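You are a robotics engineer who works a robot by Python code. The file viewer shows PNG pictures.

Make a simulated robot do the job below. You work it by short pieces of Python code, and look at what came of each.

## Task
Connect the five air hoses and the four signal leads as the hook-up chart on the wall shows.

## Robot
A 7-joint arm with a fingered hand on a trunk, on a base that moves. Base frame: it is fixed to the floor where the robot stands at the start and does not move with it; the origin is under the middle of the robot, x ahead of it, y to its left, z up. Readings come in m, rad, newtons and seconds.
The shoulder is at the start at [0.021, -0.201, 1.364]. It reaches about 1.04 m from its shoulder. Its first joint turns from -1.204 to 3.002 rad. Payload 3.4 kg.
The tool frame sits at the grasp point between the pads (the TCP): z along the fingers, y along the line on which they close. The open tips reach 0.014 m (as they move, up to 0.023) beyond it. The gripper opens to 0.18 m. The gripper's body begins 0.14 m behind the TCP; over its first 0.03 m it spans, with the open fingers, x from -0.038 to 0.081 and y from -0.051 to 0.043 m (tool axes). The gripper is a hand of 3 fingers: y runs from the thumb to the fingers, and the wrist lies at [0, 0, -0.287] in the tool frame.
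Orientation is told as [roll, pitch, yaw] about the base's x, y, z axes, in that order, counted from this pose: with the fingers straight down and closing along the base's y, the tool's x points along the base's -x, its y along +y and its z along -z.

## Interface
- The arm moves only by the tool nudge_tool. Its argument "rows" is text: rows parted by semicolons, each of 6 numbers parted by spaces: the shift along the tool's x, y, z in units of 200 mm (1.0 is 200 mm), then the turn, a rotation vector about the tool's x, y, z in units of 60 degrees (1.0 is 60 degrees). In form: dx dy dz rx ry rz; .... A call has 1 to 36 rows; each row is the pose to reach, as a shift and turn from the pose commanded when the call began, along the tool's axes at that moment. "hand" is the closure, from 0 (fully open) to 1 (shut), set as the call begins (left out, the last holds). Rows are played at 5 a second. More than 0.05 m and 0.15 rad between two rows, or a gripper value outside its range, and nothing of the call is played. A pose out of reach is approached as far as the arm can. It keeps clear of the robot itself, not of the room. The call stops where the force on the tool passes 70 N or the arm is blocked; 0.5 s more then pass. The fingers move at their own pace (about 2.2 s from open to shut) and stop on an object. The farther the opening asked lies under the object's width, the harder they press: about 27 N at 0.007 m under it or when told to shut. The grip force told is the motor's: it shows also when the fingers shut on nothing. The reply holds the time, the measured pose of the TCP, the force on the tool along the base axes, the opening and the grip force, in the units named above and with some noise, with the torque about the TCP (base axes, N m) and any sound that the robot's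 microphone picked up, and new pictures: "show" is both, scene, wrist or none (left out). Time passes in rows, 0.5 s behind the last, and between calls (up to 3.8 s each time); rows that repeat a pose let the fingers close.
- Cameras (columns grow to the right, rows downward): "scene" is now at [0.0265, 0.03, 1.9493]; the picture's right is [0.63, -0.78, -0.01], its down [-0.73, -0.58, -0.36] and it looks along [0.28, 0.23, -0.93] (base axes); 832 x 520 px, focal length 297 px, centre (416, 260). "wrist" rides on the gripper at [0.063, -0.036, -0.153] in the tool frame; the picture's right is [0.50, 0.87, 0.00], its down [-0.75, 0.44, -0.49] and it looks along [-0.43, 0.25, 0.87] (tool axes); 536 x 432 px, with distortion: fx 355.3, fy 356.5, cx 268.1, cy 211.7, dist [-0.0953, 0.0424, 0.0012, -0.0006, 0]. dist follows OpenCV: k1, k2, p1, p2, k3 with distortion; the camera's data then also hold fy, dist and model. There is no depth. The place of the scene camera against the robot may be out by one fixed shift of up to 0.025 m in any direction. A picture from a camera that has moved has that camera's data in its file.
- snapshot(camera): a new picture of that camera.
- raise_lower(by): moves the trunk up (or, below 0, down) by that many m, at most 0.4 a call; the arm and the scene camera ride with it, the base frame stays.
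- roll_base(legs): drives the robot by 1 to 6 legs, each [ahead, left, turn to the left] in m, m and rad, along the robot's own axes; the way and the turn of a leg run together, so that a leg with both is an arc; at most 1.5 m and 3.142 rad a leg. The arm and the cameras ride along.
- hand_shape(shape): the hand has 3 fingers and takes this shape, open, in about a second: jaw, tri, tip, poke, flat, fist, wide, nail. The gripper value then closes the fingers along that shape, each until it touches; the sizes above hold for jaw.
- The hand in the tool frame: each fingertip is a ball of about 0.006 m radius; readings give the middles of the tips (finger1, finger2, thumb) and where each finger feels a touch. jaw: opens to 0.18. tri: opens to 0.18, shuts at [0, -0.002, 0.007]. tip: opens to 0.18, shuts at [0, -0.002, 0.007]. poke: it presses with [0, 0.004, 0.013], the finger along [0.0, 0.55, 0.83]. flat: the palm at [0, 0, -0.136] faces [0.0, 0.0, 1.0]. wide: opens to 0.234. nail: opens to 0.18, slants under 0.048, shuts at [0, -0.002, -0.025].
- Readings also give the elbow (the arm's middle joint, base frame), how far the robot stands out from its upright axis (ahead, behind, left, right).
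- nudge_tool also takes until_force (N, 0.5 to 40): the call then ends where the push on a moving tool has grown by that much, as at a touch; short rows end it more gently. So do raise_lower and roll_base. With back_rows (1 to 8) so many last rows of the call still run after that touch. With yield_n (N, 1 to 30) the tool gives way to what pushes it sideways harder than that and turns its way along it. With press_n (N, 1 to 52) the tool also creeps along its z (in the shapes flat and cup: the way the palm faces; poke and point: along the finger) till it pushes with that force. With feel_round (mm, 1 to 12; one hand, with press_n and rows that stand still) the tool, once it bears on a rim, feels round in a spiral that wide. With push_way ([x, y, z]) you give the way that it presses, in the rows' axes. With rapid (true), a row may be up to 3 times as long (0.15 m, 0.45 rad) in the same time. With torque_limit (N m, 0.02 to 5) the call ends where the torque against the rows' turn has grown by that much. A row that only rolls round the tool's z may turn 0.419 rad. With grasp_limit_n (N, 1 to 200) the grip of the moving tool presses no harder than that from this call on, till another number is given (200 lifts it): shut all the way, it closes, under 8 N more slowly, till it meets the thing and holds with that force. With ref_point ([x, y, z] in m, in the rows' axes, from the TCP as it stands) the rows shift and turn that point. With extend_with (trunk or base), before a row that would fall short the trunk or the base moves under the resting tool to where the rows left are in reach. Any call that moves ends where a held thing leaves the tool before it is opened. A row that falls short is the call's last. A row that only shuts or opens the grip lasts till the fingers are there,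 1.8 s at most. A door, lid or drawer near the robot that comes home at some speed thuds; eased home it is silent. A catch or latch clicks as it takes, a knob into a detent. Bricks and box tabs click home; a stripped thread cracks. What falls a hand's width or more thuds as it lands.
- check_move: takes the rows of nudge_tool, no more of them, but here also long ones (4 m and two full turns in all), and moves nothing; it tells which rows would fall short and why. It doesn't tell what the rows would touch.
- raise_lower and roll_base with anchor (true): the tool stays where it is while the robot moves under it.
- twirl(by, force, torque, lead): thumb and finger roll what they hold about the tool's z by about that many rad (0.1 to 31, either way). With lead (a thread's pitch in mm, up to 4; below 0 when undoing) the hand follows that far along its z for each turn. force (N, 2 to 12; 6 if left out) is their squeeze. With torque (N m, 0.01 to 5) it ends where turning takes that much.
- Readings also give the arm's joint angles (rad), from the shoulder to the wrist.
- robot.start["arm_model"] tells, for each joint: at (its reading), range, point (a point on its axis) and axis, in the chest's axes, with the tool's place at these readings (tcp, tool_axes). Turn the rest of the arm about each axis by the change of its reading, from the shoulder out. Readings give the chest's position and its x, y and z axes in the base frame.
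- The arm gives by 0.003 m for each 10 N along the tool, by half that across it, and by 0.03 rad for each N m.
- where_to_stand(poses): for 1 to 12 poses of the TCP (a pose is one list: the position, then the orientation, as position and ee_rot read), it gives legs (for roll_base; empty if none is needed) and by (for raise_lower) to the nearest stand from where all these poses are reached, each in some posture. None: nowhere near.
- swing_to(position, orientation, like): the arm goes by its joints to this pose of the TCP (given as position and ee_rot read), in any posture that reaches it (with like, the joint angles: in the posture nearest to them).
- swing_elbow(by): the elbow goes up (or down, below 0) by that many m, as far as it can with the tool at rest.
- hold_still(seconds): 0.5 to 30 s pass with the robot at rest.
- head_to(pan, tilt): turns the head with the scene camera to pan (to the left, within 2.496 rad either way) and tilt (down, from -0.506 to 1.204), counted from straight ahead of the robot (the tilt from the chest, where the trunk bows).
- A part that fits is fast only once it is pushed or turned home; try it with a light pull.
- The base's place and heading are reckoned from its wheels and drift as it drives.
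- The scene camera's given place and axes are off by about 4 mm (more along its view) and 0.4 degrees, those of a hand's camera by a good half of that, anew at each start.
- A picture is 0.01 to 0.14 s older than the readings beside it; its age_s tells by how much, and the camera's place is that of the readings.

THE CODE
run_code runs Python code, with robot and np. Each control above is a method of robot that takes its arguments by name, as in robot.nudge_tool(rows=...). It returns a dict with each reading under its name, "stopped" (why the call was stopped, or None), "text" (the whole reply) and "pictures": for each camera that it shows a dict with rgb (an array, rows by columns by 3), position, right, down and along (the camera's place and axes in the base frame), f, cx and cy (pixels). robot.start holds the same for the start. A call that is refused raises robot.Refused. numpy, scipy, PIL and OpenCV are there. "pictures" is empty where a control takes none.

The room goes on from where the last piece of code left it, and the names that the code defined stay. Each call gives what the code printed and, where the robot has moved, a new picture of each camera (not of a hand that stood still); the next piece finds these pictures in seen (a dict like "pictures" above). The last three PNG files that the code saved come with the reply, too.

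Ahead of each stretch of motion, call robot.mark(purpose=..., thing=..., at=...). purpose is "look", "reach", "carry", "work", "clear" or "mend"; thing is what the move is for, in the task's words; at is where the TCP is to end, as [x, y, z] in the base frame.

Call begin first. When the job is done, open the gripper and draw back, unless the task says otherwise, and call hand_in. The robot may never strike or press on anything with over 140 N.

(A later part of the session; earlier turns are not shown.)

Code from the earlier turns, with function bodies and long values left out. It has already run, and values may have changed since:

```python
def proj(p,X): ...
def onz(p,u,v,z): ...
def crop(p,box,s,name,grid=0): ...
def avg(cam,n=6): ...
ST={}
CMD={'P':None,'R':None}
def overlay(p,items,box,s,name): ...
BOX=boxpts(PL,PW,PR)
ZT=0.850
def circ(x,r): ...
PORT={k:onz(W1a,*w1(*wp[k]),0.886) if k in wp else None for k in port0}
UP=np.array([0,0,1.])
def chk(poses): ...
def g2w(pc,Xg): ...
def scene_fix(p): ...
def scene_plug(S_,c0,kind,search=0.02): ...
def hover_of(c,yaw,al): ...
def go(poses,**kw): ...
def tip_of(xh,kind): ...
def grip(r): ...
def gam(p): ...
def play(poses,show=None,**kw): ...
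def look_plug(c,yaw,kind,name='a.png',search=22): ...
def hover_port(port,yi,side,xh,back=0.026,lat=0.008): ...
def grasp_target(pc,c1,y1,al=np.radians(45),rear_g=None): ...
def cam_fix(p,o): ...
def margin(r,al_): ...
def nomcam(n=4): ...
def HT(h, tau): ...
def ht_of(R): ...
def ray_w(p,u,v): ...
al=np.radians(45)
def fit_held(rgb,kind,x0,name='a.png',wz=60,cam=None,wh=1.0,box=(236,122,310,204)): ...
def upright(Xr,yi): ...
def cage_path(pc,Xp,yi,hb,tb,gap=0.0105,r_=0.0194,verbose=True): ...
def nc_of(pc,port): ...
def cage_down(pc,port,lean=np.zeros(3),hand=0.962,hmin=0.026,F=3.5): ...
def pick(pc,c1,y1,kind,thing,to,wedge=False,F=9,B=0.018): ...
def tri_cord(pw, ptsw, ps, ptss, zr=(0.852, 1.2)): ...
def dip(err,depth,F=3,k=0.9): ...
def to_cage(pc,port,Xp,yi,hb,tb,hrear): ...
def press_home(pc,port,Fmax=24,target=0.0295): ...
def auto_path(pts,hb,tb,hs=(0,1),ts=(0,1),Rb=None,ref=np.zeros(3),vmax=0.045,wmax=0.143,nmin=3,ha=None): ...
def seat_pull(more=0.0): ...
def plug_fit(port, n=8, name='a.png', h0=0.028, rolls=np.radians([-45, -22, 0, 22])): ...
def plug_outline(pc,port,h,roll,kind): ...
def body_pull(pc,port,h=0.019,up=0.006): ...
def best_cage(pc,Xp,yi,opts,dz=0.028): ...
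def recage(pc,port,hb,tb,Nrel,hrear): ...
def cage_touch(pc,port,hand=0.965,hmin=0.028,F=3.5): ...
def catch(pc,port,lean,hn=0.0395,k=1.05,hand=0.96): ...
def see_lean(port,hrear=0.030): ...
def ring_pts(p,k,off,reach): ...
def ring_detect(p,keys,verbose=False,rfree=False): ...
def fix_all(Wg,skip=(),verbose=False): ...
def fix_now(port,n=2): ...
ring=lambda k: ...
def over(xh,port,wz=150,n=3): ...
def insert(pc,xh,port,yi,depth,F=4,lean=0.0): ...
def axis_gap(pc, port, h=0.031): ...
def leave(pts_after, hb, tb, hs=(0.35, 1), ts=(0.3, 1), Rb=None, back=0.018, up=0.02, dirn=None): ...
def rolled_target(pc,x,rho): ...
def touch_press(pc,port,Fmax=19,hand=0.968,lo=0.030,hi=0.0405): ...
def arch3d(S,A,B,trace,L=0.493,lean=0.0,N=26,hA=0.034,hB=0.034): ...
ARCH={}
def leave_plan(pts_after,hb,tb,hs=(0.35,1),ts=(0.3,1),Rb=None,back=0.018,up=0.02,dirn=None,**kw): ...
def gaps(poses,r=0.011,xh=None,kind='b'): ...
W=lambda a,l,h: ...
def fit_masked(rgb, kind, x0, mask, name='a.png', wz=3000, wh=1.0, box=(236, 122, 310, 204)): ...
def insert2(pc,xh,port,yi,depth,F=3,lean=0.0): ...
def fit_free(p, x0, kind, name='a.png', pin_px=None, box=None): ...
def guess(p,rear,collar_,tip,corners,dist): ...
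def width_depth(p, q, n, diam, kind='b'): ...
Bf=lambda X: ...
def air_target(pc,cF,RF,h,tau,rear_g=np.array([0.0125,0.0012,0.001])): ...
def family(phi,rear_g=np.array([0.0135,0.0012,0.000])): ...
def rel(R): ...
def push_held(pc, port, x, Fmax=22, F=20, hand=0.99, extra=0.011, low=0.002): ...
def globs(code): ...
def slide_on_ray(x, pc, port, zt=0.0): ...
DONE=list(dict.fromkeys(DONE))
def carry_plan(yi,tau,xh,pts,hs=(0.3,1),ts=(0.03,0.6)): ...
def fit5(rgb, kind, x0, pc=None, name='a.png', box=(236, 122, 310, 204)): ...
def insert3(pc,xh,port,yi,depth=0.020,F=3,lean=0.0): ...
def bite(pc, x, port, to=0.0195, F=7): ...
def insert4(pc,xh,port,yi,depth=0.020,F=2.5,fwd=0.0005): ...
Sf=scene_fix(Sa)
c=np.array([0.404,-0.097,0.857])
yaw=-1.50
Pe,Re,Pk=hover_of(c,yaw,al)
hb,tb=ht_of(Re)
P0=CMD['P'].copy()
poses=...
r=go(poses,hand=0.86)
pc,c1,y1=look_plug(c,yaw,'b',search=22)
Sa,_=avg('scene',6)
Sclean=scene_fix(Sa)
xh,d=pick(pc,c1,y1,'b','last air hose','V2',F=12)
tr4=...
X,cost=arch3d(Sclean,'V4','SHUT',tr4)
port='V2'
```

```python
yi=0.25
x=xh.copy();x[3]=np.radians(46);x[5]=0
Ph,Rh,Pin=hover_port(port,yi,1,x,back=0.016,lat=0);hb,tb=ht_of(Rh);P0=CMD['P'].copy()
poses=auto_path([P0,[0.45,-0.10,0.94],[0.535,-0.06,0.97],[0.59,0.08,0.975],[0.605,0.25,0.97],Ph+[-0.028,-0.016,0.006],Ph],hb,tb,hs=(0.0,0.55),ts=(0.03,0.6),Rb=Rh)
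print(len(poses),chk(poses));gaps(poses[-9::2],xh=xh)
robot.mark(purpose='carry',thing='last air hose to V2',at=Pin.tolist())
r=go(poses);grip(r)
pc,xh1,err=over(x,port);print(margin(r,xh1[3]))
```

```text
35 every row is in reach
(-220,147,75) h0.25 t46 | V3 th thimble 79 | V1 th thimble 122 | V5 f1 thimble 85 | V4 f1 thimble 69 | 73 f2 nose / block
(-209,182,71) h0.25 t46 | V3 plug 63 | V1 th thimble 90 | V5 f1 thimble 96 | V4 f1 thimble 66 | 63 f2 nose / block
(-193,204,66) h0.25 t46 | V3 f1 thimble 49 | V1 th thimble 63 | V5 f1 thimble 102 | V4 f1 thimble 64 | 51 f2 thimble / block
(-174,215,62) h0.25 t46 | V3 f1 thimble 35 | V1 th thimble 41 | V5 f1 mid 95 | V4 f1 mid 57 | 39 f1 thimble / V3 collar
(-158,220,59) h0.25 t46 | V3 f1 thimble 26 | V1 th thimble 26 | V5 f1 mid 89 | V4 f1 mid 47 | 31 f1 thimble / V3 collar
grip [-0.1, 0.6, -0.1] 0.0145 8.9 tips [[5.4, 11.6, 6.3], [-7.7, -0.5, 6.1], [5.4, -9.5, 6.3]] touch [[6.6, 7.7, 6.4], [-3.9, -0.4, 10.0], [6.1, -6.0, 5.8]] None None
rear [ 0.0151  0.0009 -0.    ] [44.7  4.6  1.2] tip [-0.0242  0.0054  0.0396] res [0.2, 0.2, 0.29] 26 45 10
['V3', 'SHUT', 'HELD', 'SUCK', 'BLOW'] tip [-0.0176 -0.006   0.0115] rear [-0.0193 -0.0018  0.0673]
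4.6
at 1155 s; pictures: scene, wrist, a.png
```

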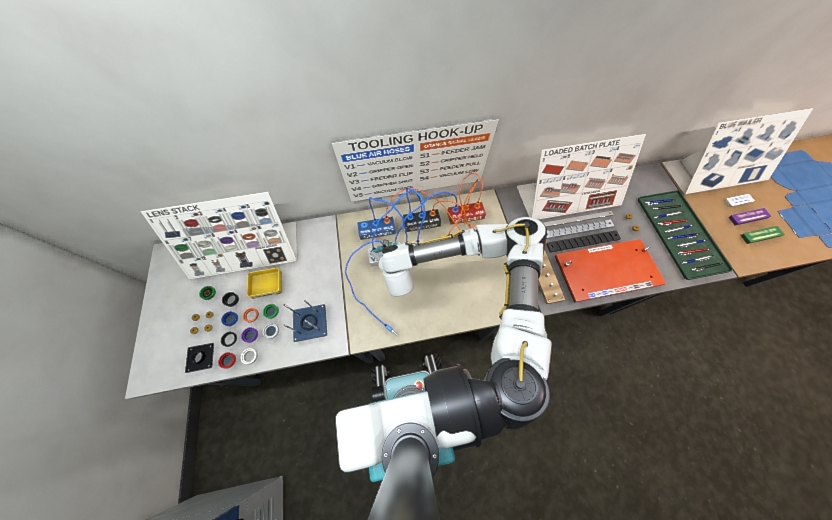

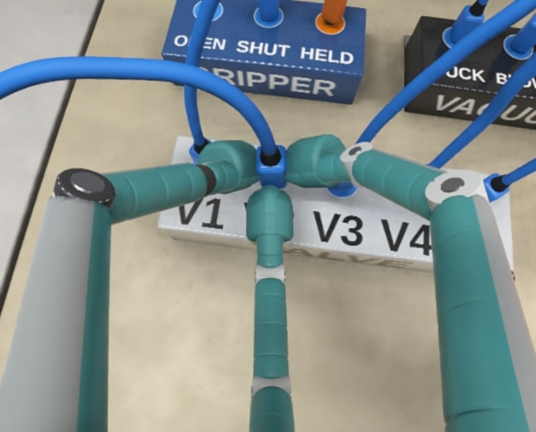

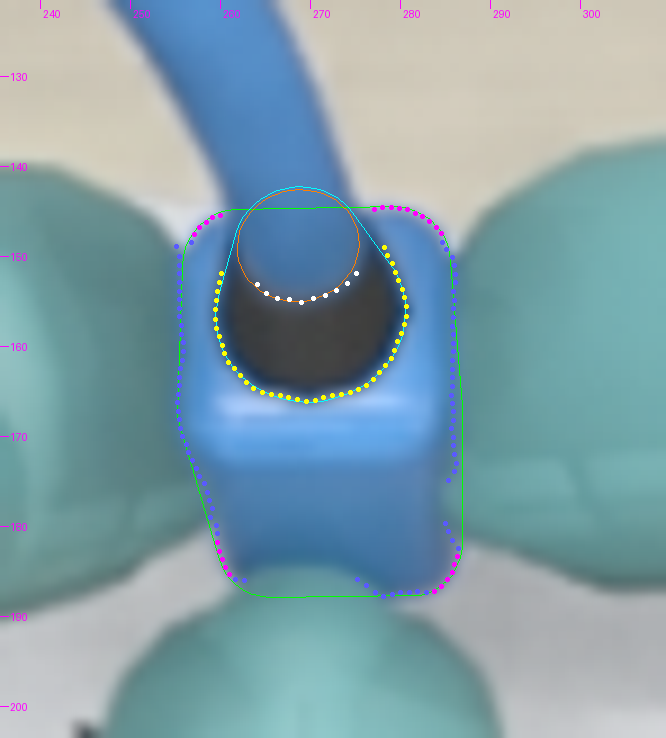

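```python
pc,xh,e=insert4(pc,xh1,port,yi,fwd=0.0008)
```

```text
grip [0.0, 0.5, 0.0] 0.0145 8.3 tips [[5.4, 11.6, 6.3], [-7.7, -0.5, 6.1], [5.4, -9.5, 6.3]] touch [[5.3, 8.2, 6.1], [-4.3, 0.1, 10.2], [5.8, -6.2, 5.8]] None None
rear [ 0.015   0.0009 -0.    ] [43.9  4.9  0.7] tip [-0.0237  0.0057  0.0402] res [0.26, 0.19, 0.37] 23 45 10
['OPEN', 'V1', 'V3', 'V4', 'SHUT', 'HELD', 'SUCK'] err [0.0001 0.0002 0.0058]
grip [-0.6, 0.0, -1.3] 0.0148 9.8 tips [[5.4, 11.6, 6.3], [-7.7, -0.5, 6.1], [5.4, -9.5, 6.3]] touch [[6.9, 7.7, 6.8], [-6.5, -1.5, 11.7], [5.7, -5.9, 5.9]] stopped in row 9: the force on the tool changed by as much as was asked; the commanded pose now lies on the row's line, as far along as the tool got None
depth 0.0161 lat [-0.0034  0.0004]
rear [ 0.0151  0.0011 -0.    ] [43.6  4.1 -1. ] tip [-0.0234  0.0051  0.0404] res [0.23, 0.16, 0.31] 18 44 10
tip [ 0.0013  0.0008 -0.0144] rear [0.0002 0.0001 0.0416] 5.6
at 1159 s; pictures: scene, wrist, a.png, b.png
```

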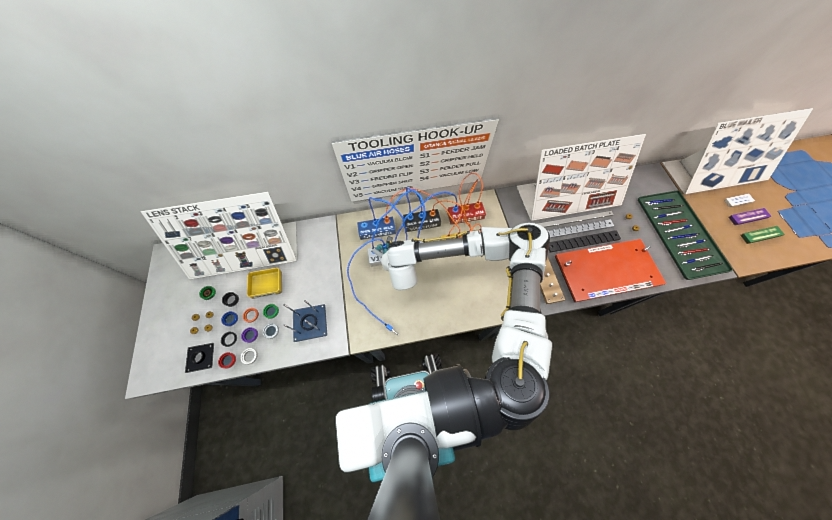

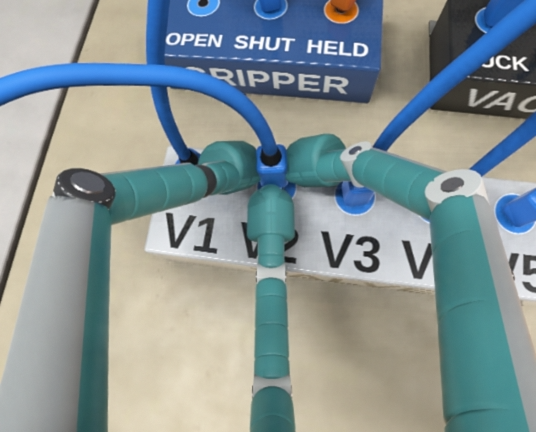

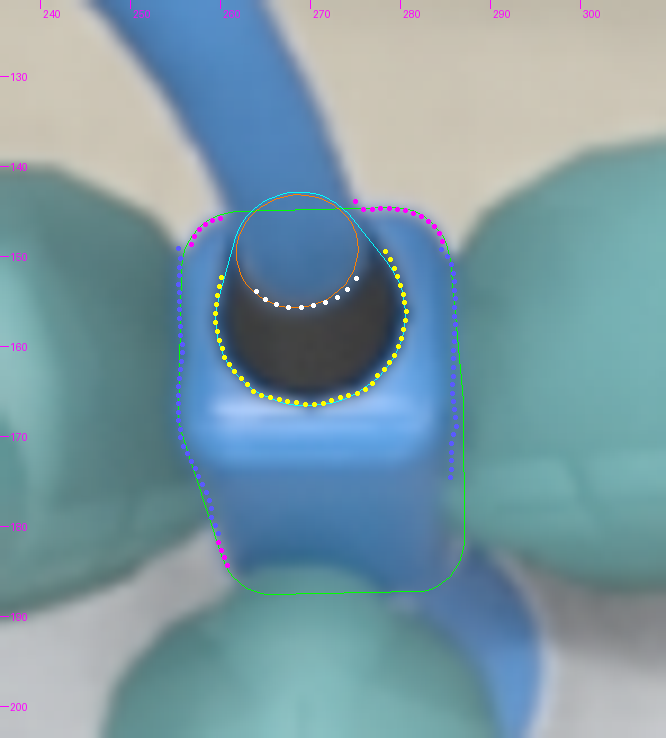

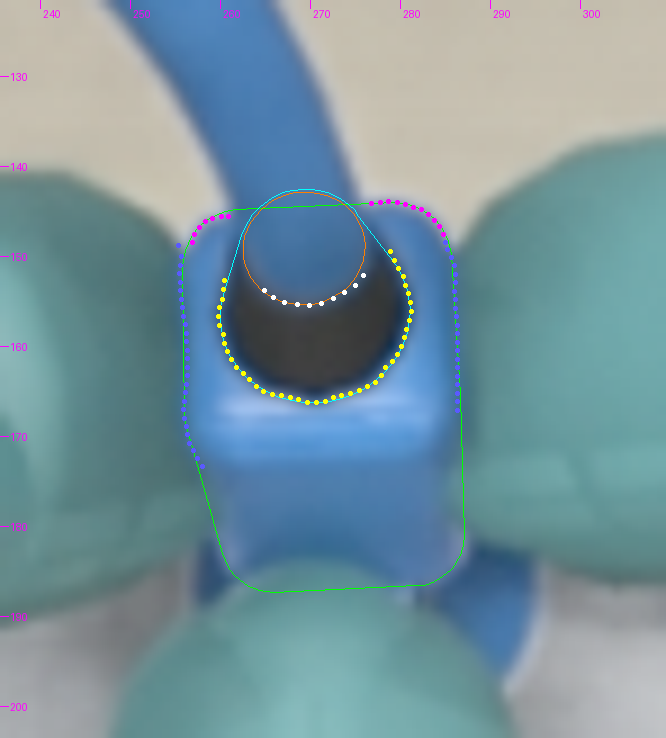

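```python
Xp=PORT[port]+[0,0,0.044]
hb,tb=best_cage(pc,Xp,yi,[(0.55,5)])
pc,lean=to_cage(pc,port,Xp,yi,hb,tb,0.042)
```

```text
cage 0.55 5
8 every row is in reach [0.0004, 0.0004, 0.0006, 0.0015, 0.0019, 0.0038, 0.0063, 0.0082] (0.0062, 'f2 thimble / block')
grip [0.6, -1.3, 0.7] 0.0245 0.0 tips [[9.8, 16.8, 8.6], [-18.0, -0.0, 6.8], [9.3, -16.5, 7.2]] touch [] None None
['V1', 'V4', 'V5'] lean [0.002  0.0003 0.    ] NC [-0.0022 -0.0025  0.0506]
at 1163 s; pictures: scene, wrist, a.png
```

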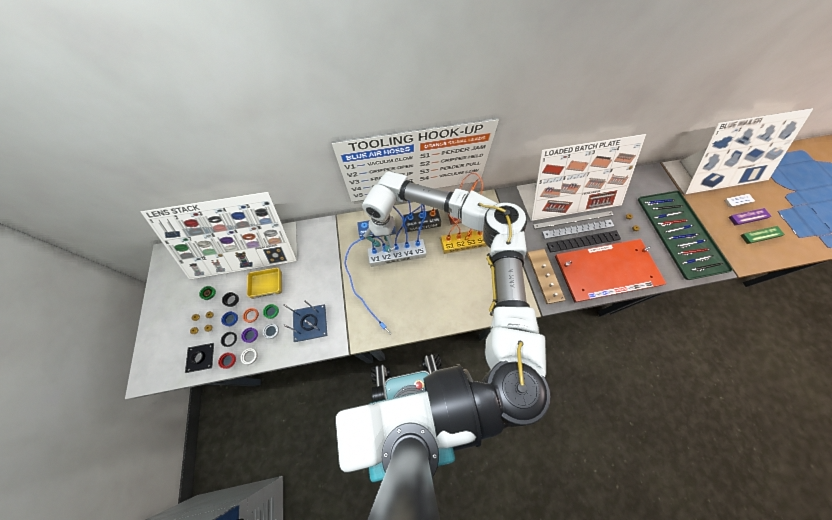

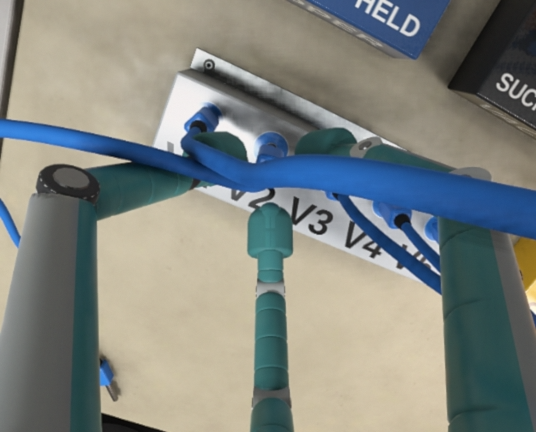

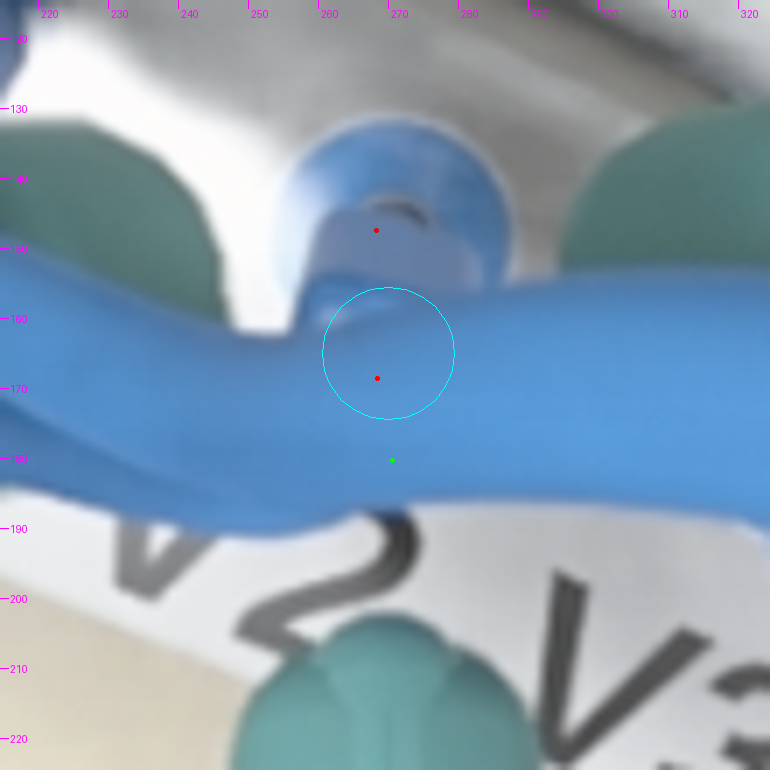

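```python
Wa,_=avg('wrist',4);pn=nomcam(Wa) if False else None
pc,o=fix_all(Wa,[]);print(list(o),nc_of(pc,port),proj(pc,PORT[port]))
```

```text
['V1', 'V4', 'V5'] [-0.0023 -0.0026  0.0506] [[268.2475 147.1619]]
at 1163 s; pictures: none, as the robot has not moved
```

```python
print({k:np.round(v,1) if not isinstance(v,dict) else v for k,v in list(o.items())[:1]} if all(np.size(v)<6 for v in o.values()) else [type(v) for v in o.values()])
pn=nomcam(2);print('nominal',nc_of(pn,port),proj(pn,PORT[port]))
p0,_,_=cam_fix(Wa,{});print('reading',nc_of(p0,port),proj(p0,PORT[port]))
def pin_cam(p,X,uv):
    q=dict(p);q['position']=p['position']+(X-onz(p,*uv,X[2]));return q
def onz_w(p,uv,z):
    w=ray_w(p,*uv);return p['position']+w*(z-p['position'][2])/w[2]
pc=dict(p0);pc['position']=p0['position']+(PORT[port]-onz_w(p0,(270.8,148.6),PORT[port][2]));print(nc_of(pc,port))
overlay(gam(pc),[('hull',proj(pc,PORT[k]+np.c_[circ(0,0.0113)[:,1:],np.zeros(48)]),(255,0,255)) for k in ('V1','V2','V3','V4')]+[('hull',proj(pc,PORT[port]+0.042*UP+(BOX[:,1:]@np.array([[np.cos(.25),np.sin(.25),0],[-np.sin(.25),np.cos(.25),0]]))),(0,255,0))],(170,95,330,205),6,'a.png')
```

```text
{'V1': array([202. , 116.8])}
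nominal [ 0.0007 -0.0017  0.0522] [[267.0226 151.7676]]
reading [-0.0013 -0.0012  0.0532] [[269.2651 148.6987]]
[-0.0019 -0.0004  0.0532]
at 1163 s; pictures: a.png
```

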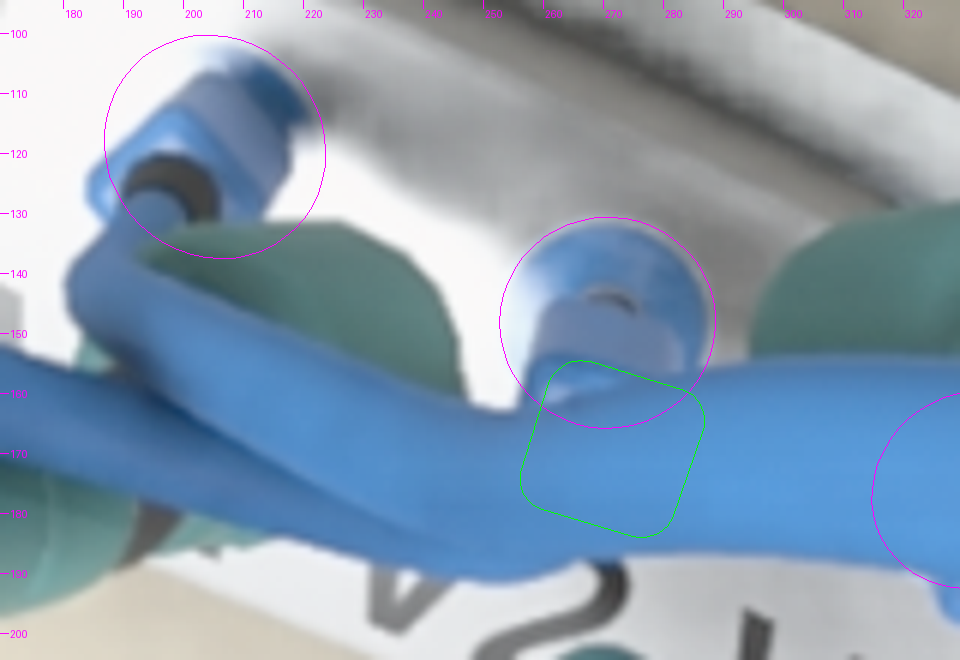

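```python
pcm=dict(pc);Pref=ST['P'].copy();lean=np.array([-0.0005,0.0009,0])
pc=cage_down(pc,port,lean*0.6)
pc=dict(pcm);pc['position']=pcm['position']+ST['P']-Pref;e=nc_of(pc,port);print('by readings',e)
if 0.043<e[2]<0.056 and np.hypot(*e[:2])<0.004:
    r=press_home(pc,port)
Sa,_=avg('scene',4);crop(Sa,(335,160,455,345),6,'c.png',10)
```

```text
grip [0.7, 0.6, 0.1] 0.0085 7.4 tips [[4.5, 7.9, 7.5], [-7.9, 0.1, 5.8], [4.1, -7.5, 6.6]] touch [] None None
grip [-0.9, -1.0, 0.4] 0.0091 5.6 tips [[4.1, 6.7, 6.7], [-8.0, 0.0, 5.4], [4.0, -7.4, 6.3]] touch [] stopped in row 3: the force on the tool changed by as much as was asked; the commanded pose now lies on the row's line, as far along as the tool got None
['V1', 'V4'] NC [ 0.001  -0.002   0.0472]
by readings [0.0007 0.0003 0.0511]
0.009 NC [-1.  -0.6 45.8] [-2.0, -0.5, 5.6] None None
0.018 NC [ 0.6  1.1 41.6] [-1.9, 0.0, 13.4] None None
0.024 NC [-0.1 -0.3 35.4] [-2.0, -1.5, 9.7] None None
0.03 NC [-0.1  0.2 29.6] [-1.3, -1.5, 15.3] snap None
grip [-1.3, -1.5, 15.3] 0.011 8.3 tips [[3.2, 8.4, 6.2], [-8.0, 0.0, 5.4], [3.8, -6.7, 5.6]] touch [[2.6, 4.7, 7.4], [-3.0, 0.1, 5.4], [1.8, -2.3, 6.7]] None snap
['V4'] NC [0.0001 0.0001 0.0305]
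at 1169 s; pictures: scene, wrist, a.png, b.png, c.png
```

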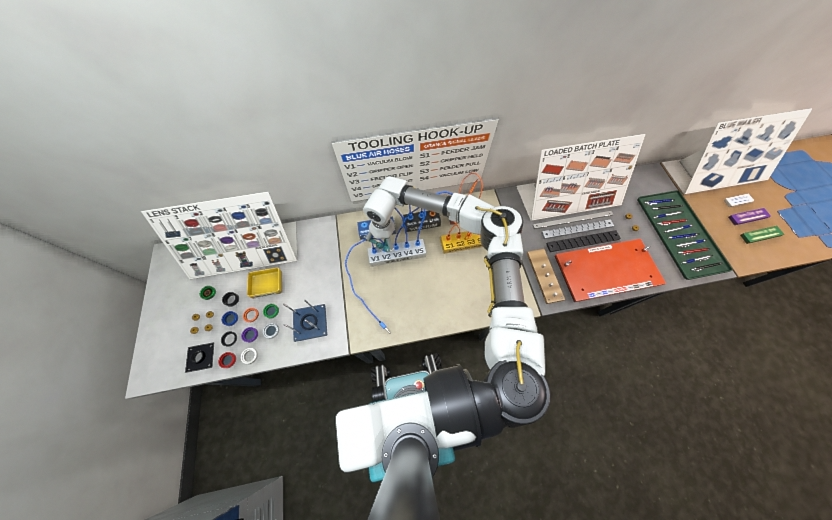

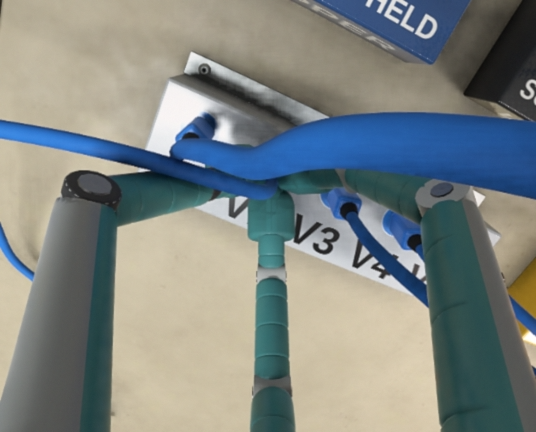

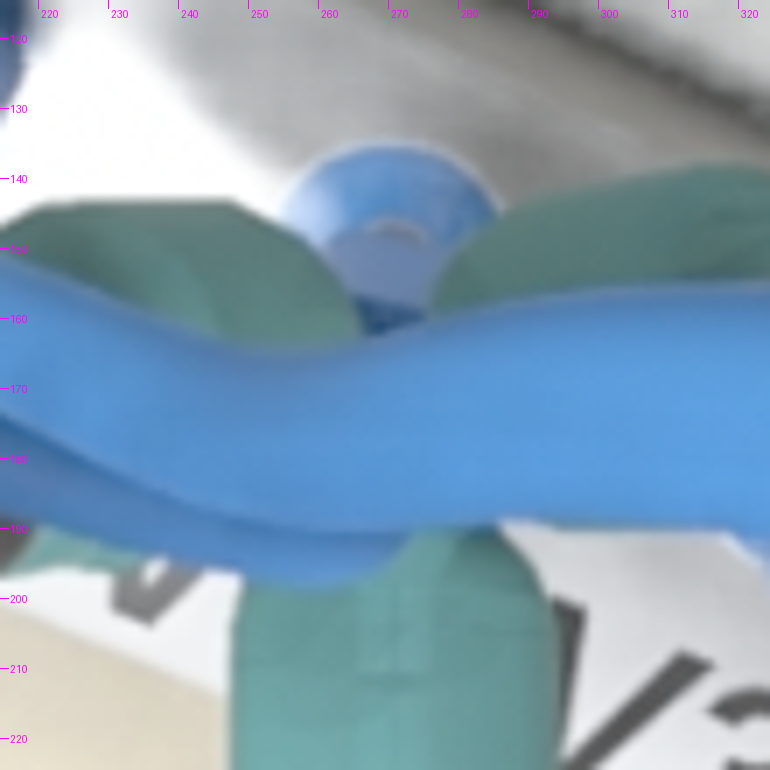

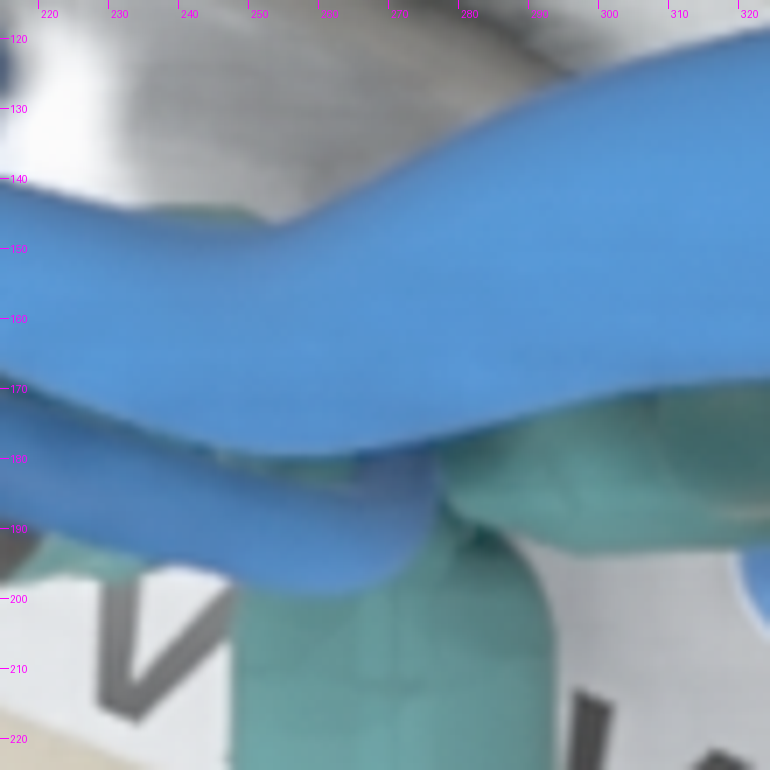

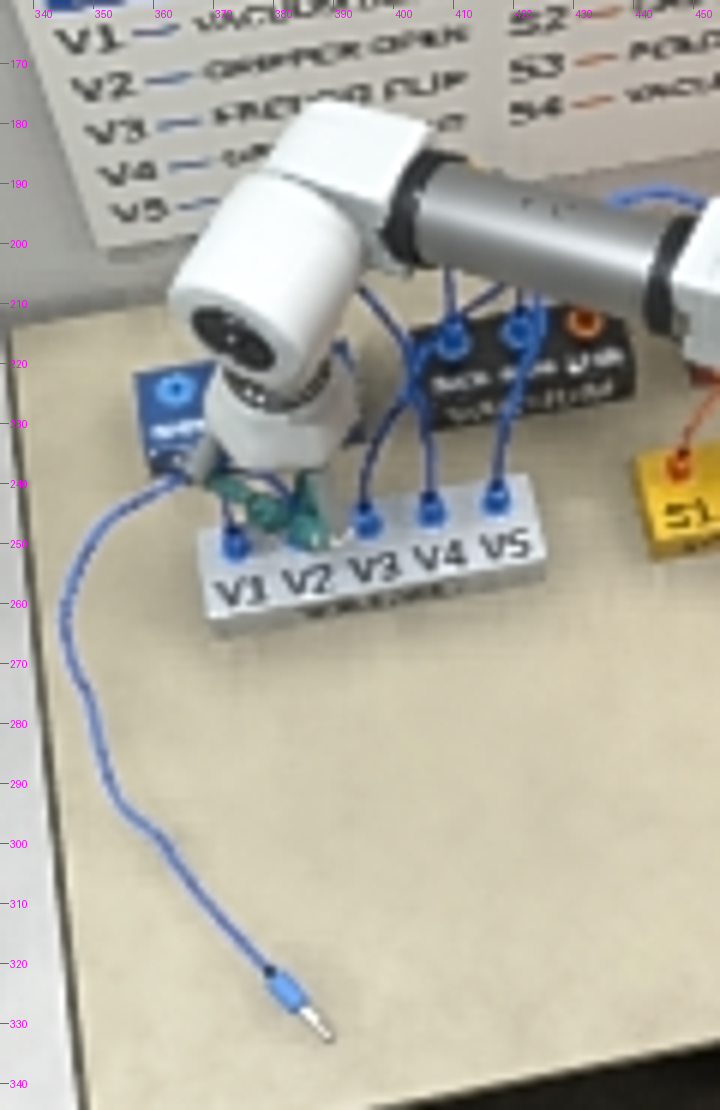

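```python
DONE.append('V2')
Sf=scene_fix(Sa);print(Sf.get('n'))
c0=onz(Sf,382.3,324.5,ZT+0.007);c,ya,sz=scene_plug(Sf,c0,'b',0.008);print(c0,c,ya,sz)
A=onz(Sf,379.5,321,ZT+0.007);B_=onz(Sf,389.3,332.3,ZT+0.007);yaw=float(np.arctan2(*(B_-A)[1::-1]));print(yaw)
Pe,Re,Pk=hover_of(c,yaw,al);hb,tb=ht_of(Re);print(Bf(Pe),hb)
poses=leave_plan([W(-205,222,85),W(-285,228,105),W(-355,250,70),Pe],hb,tb,hs=(0.3,0.9),ts=(0.35,1),Rb=Re,dirn=3.2,back=0.02,up=0.018)
print(len(poses),chk(poses));gaps(poses[1::2],r=0.0194)
robot.mark(purpose='clear',thing='plug in V2',at=poses[5][0].tolist())
play(poses[:1])
robot.mark(purpose='reach',thing='other plug of the V2 hose',at=Pk.tolist())
r=go(poses,hand=0.86,grasp_limit_n=9);grip(r)
pc,c1,y1=look_plug(c,yaw,'b',search=26)
```

```text
None
[0.4022 0.3987 0.857 ] [0.4014 0.3983 0.857 ] -0.8813987730008516 [0.0104 0.0206]
-2.4733064481895553
[-396.  290.   13.] 0.668286205400238
14 every row is in reach
(-136,222,48) h0.55 t4 | V3 f1 thimble 17 | V1 th mid 0 | V5 f1 mid 90 | V4 palm 28 | 5 f1 nose / V2 collar
(-172,222,72) h0.55 t4 | V3 f1 mid 25 | V1 th thimble 32 | V5 f1 mid 88 | V4 f1 mid 34 | 31 f1 thimble / V2 collar
(-230,222,94) h0.56 t3 | V3 f1 mid 75 | V1 f1 mid 81 | V5 f1 mid 109 | V4 f1 mid 60 | 86 f1 thimble / V2 collar
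(-296,230,103) h0.59 t-6 | V3 f1 mid 126 | V1 f1 mid 125 | V5 f1 mid 153 | V4 f1 mid 113 | 132 f1 thimble / block
(-351,248,72) h0.63 t-21 | V3 f1 mid 157 | V1 camera 137 | V5 f1 mid 197 | V4 f1 mid 160 | 151 f1 mid / block
(-382,272,36) h0.66 t-36 | V3 f1 mid 177 | V1 camera 139 | V5 f1 mid 228 | V4 wrist 187 | 133 f1 mid / block
(-396,289,12) h0.67 t-45 | V3 f1 mid 193 | V1 wrist 141 | V5 f1 mid 248 | V4 wrist 202 | 123 camera / block
grip [-0.3, -0.2, 0.0] 0.0257 0.1 tips [[9.5, 16.6, 6.5], [-19.2, 0.4, 7.2], [9.1, -16.2, 6.4]] touch [] None None
plug [0.391  0.3922 0.8563] -2.335 res 0.25 59 ports []
at 1174 s; pictures: scene, wrist, a.png
```

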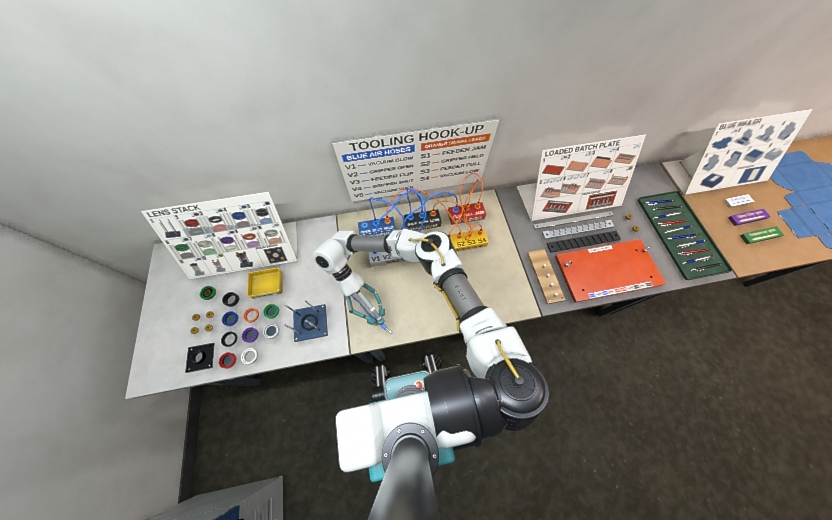

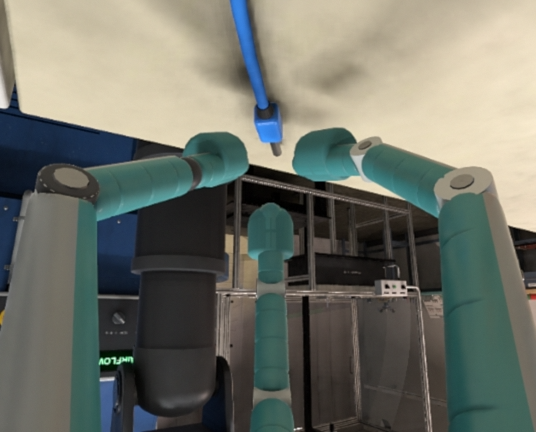

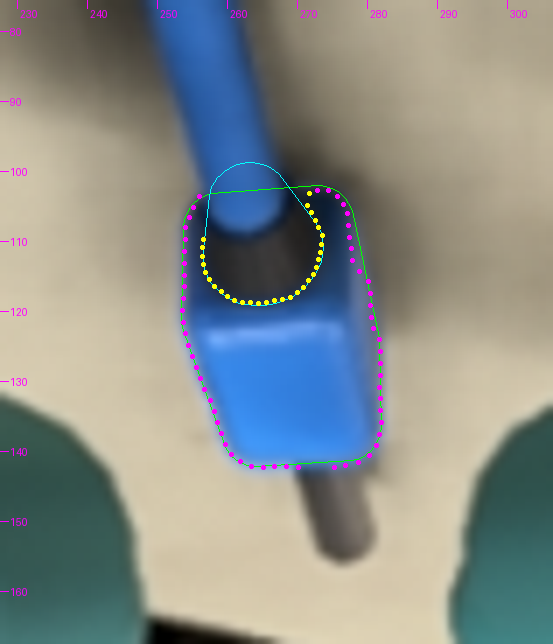

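```python
robot.mark(purpose='reach',thing='other plug of the V2 hose',at=grasp_target(pc,c1,y1)[0].tolist())
xh,d=pick(pc,c1,y1,'b','V2 hose','OPEN',F=12)
if xh is not None:
    port='OPEN';xn=np.r_[0.015,0.0012,0.0,np.radians([44,0,0]),0.0048]
    for yi,tau in [(-0.4,44),(-0.55,44),(-0.7,44),(-0.7,36),(-0.85,40)]:
        poses,Ph,Rh,Pin=carry_plan(yi,tau,xn,[W(-350,305,105),W(-270,320,200),W(-150,325,235),W(-60,322,200),W(-25,315,130),W(-22,312,85)],hs=(0.2,0.9),ts=(0.03,0.5))
        tail=[(Ph,Rh),(Pin+0.010*UP,Rh),(PORT[port]+0.06*UP,HT(yi,np.radians(15))),(PORT[port]+0.03*UP,HT(yi,np.radians(8)))]
        print(yi,tau,len(poses),chk((poses+tail)[-36:])[:130]);gaps(tail,xh=None);print('wrist',Ph+Rh@[0,0,-0.287])
```

```text
stop stopped in row 6:  of 6 off [-0.0038  0.0009 -0.0011] [None, None, [0.0043, -0.0194, 0.014]]
before shut: rear [0.0156 0.0009 0.0022] [45.2  0.3  0.1] 0.17 117 31
shift [ 0.0002  0.0007 -0.    ]
grip [-0.4, 0.0, 5.2] 0.0154 12.0 tips [[2.8, 11.9, 5.3], [-9.9, -0.3, 5.5], [5.8, -9.6, 5.4]] touch [[4.5, 9.0, 6.3], [-7.5, 1.4, 10.9], [5.5, -5.6, 4.9]] None None
margin 5.6
grip [0.6, 0.6, 0.1] 0.0142 8.5 tips [[7.2, 11.3, 7.1], [-6.1, 0.8, 5.6], [6.4, -10.5, 6.9]] touch [[7.0, 7.9, 7.1], [-3.0, -1.0, 9.1], [6.1, -7.1, 6.7]] None None
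held [ 0.0136  0.0011 -0.0032] [39.2 -0.9 -7.1] [-0.0218  0.0003  0.0402] [np.float64(0.08360676608651829), 19, 26]
margin 6.0
rear [ 0.0143  0.0011 -0.0059] [37.7 -0.9 -6.3] tip [-0.0199  0.0002  0.0384] res [0.21, 0.27, 1.09] 20 36 10
-0.4 44 32 every row is in reach
(-25,307,61) h-0.40 t44 | V3 f1 mid 112 | V1 f1 mid 37 | V5 f1 thimble 181 | V4 f1 thimble 44 | 39 f2 thimble / block
(-8,297,25) h-0.40 t44 | V3 f1 mid 104 | V1 f1 prox 43 | V5 f1 mid 167 | V4 f1 thimble 28 | 3 f2 thimble / block
(0,290,60) h-0.40 t14 | V3 f1 mid 119 | V1 palm 66 | V5 f1 mid 129 | V4 f1 mid 11 | 27 f1 thimble / SHUT collar
(0,290,30) h-0.40 t8 | V3 f1 mid 120 | V1 palm 62 | V5 f1 mid 125 | V4 f1 mid 3 | 12 f1 thimble / SHUT
wrist [0.5977 0.5473 1.1597]
-0.55 44 33 every row is in reach
(-23,310,61) h-0.55 t44 | V3 f1 mid 121 | V1 f1 mid 43 | V5 f1 thimble 186 | V4 f1 thimble 47 | 39 f2 thimble / block
(-7,298,25) h-0.55 t44 | V3 f1 mid 110 | V1 f1 prox 49 | V5 f1 thimble 173 | V4 f1 thimble 30 | 3 f2 thimble / block
(0,290,60) h-0.55 t15 | V3 f1 mid 116 | V1 f1 prox 68 | V5 f1 mid 133 | V4 f1 thimble 14 | 27 f1 thimble / SHUT collar
(0,290,30) h-0.55 t8 | V3 f1 mid 115 | V1 palm 66 | V5 f1 mid 128 | V4 f1 mid 8 | 12 f1 thimble / SHUT
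wrist [0.6136 0.5779 1.1597]
-0.7 44 33 would fall short: row 36 (row 36: joint 4 at its end (1 is at the shoulder); short by 0.01 m and 0.035 rad; another posture of the
(-20,314,61) h-0.70 t44 | V3 f1 mid 131 | V1 f1 mid 51 | V5 f1 thimble 190 | V4 f1 thimble 50 | 39 f2 thimble / block
(-6,299,25) h-0.70 t44 | V3 f1 mid 117 | V1 f1 mid 54 | V5 f1 thimble 177 | V4 f1 thimble 31 | 3 f2 thimble / block
(0,290,60) h-0.70 t14 | V3 f1 mid 114 | V1 f1 prox 65 | V5 f1 mid 139 | V4 f1 thimble 17 | 27 f1 thimble / SHUT collar
(0,290,30) h-0.70 t8 | V3 f1 mid 110 | V1 palm 69 | V5 camera 129 | V4 f1 mid 14 | 13 f1 thimble / SHUT
wrist [0.6339 0.6058 1.1597]
-0.7 36 30 would fall short: row 34 (row 34: joint 4 at its end (1 is at the shoulder); short by 0.01 m and 0.035 rad; another posture of the
(-20,315,63) h-0.70 t36 | V3 f1 mid 129 | V1 f1 mid 51 | V5 f1 thimble 190 | V4 f1 thimble 51 | 42 f2 thimble / block
(-7,300,27) h-0.70 t36 | V3 f1 mid 115 | V1 f1 prox 56 | V5 f1 thimble 176 | V4 f1 thimble 32 | 6 f2 thimble / block
(0,290,60) h-0.70 t14 | V3 f1 mid 114 | V1 f1 prox 65 | V5 f1 mid 139 | V4 f1 thimble 17 | 27 f1 thimble / SHUT collar
(0,290,30) h-0.70 t8 | V3 f1 mid 110 | V1 palm 69 | V5 camera 129 | V4 f1 mid 14 | 13 f1 thimble / SHUT
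wrist [0.6564 0.5869 1.1871]
-0.85 40 32 would fall short: row 33, 34, 35, 36 (row 33: joint 2, 5 at its end (1 is at the shoulder); short by 0.014 m and 0.0 rad; another 
(-16,317,62) h-0.85 t40 | V3 f1 mid 140 | V1 f1 mid 60 | V5 f1 thimble 194 | V4 f1 thimble 53 | 41 f2 thimble / block
(-5,301,26) h-0.85 t40 | V3 f1 mid 123 | V1 f1 mid 59 | V5 f1 thimble 179 | V4 f1 thimble 34 | 5 f2 thimble / block
(0,290,60) h-0.85 t14 | V3 f1 mid 113 | V1 f1 prox 62 | V5 camera 144 | V4 f1 thimble 19 | 28 f1 thimble / SHUT collar
(0,290,30) h-0.85 t8 | V3 f1 mid 108 | V1 f1 prox 71 | V5 camera 124 | V4 f1 thimble 17 | 14 f1 thimble / SHUT
wrist [0.6676 0.6196 1.1739]
at 1180 s; pictures: scene, wrist, b.png, a.png
```

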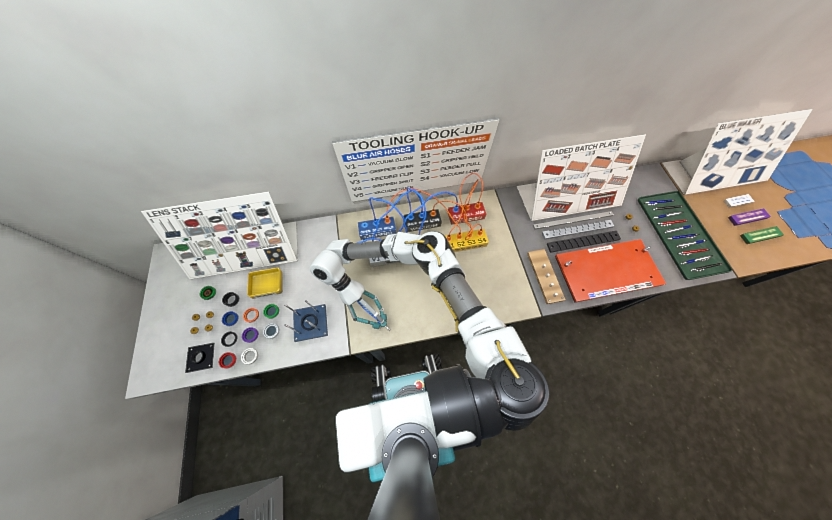

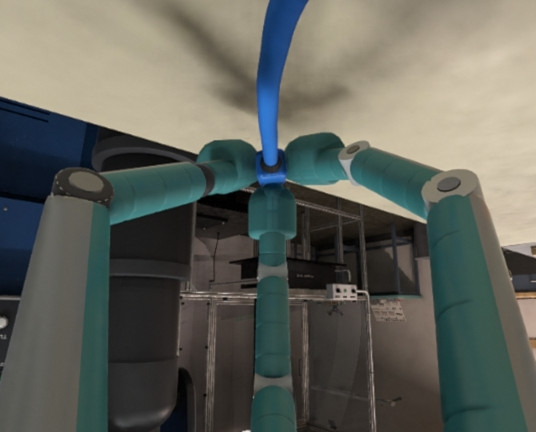

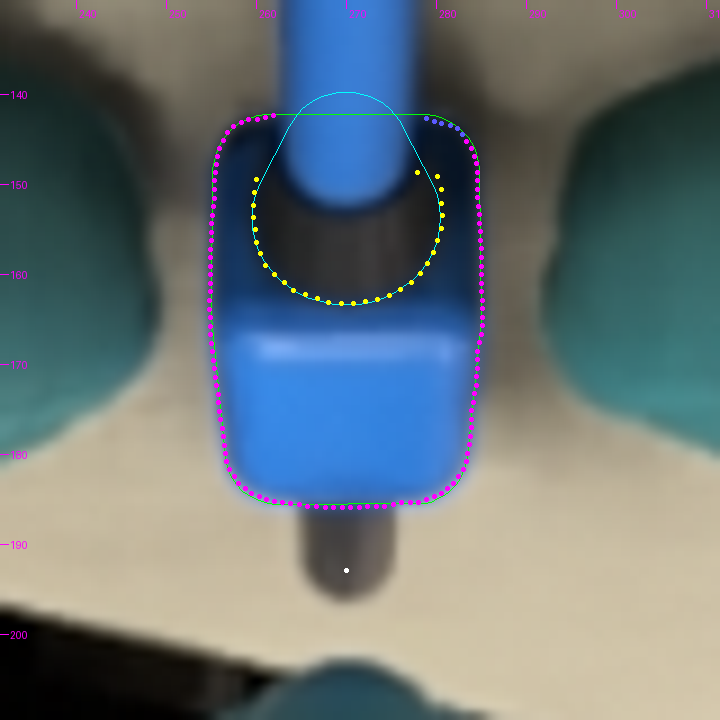

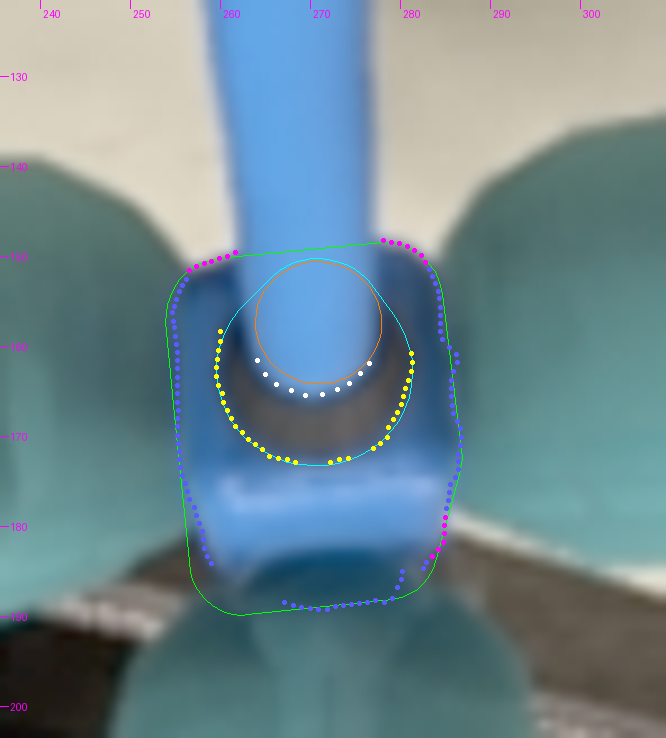

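```python
yi=-0.55;xh=np.r_[0.0125,0.0011,-0.002,np.radians([34,-0.5,-4]),0.0048]
poses,Ph,Rh,Pin=carry_plan(yi,35,xh,[W(-355,300,105),W(-270,312,200),W(-150,318,245),W(-62,318,212),W(-28,313,140),W(-22,310,80)],hs=(0.15,0.85),ts=(0.03,0.5))
print(len(poses),chk(poses));gaps(poses[12::3],xh=xh)
robot.mark(purpose='carry',thing='V2 hose to OPEN',at=Pin.tolist())
r=go(poses);grip(r)
Wa,_=avg('wrist',3);pc,o=fix_all(Wa,[port]);xh1=fit5(Wa['rgb'],'b',xh,pc);print(list(o),g2w(pc,tip_of(xh1,'b'))-PORT[port],margin(r,xh1[3]))
x=fit_held(Wa['rgb'],'b',xh1,'b.png',wz=150)
```

```text
31 every row is in reach
(-275,311,195) h0.33 t26 | V3 plug 207 | V1 plug 161 | V5 f1 mid 245 | V4 f1 mid 192 | 200 f1 thimble / V1 collar
(-207,315,234) h0.09 t35 | V3 plug 182 | V1 plug 115 | V5 f1 thimble 235 | V4 f1 thimble 161 | 201 f2 nose / V1 collar
(-129,318,243) h-0.15 t35 | V3 plug 168 | V1 plug 83 | V5 f1 thimble 210 | V4 f1 thimble 112 | 193 f2 thimble / V1 collar
(-63,318,213) h-0.36 t35 | V3 plug 165 | V1 f1 thimble 83 | V5 f1 thimble 188 | V4 f1 thimble 72 | 141 th thimble / wall
(-32,314,159) h-0.51 t35 | V3 f1 thimble 153 | V1 f1 mid 73 | V5 f1 mid 176 | V4 f1 thimble 53 | 107 th mid / wall
(-23,311,110) h-0.55 t35 | V3 f1 mid 137 | V1 f1 mid 53 | V5 f1 mid 175 | V4 f1 thimble 49 | 84 f1 thimble / SHUT collar
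(-22,310,80) h-0.55 t35 | V3 f1 mid 125 | V1 f1 mid 48 | V5 f1 mid 179 | V4 f1 thimble 46 | 59 f2 thimble / block
grip [0.4, 0.9, -0.4] 0.0158 7.7 tips [[5.1, 11.4, 6.4], [-8.2, 0.1, 5.0], [5.4, -10.2, 6.6]] touch [[6.1, 7.6, 5.8], [-3.9, 0.4, 8.9], [6.2, -6.5, 5.7]] None None
rear [ 0.0118  0.0013 -0.002 ] [36.9 -1.4 -7.8] tip [-0.0219 -0.0001  0.0428] res [None, 0.13, 0.51] 0 42 10
['V1', 'V3', 'SHUT', 'HELD'] [-0.02    0.013   0.0319] 6.2
rear [ 0.0129  0.0013 -0.0045] [36.   0.7  1.1] tip [-0.02    0.002   0.0408] res [None, 0.18, 0.32] 0 40 9
at 1187 s; pictures: scene, wrist, a.png, b.png
```

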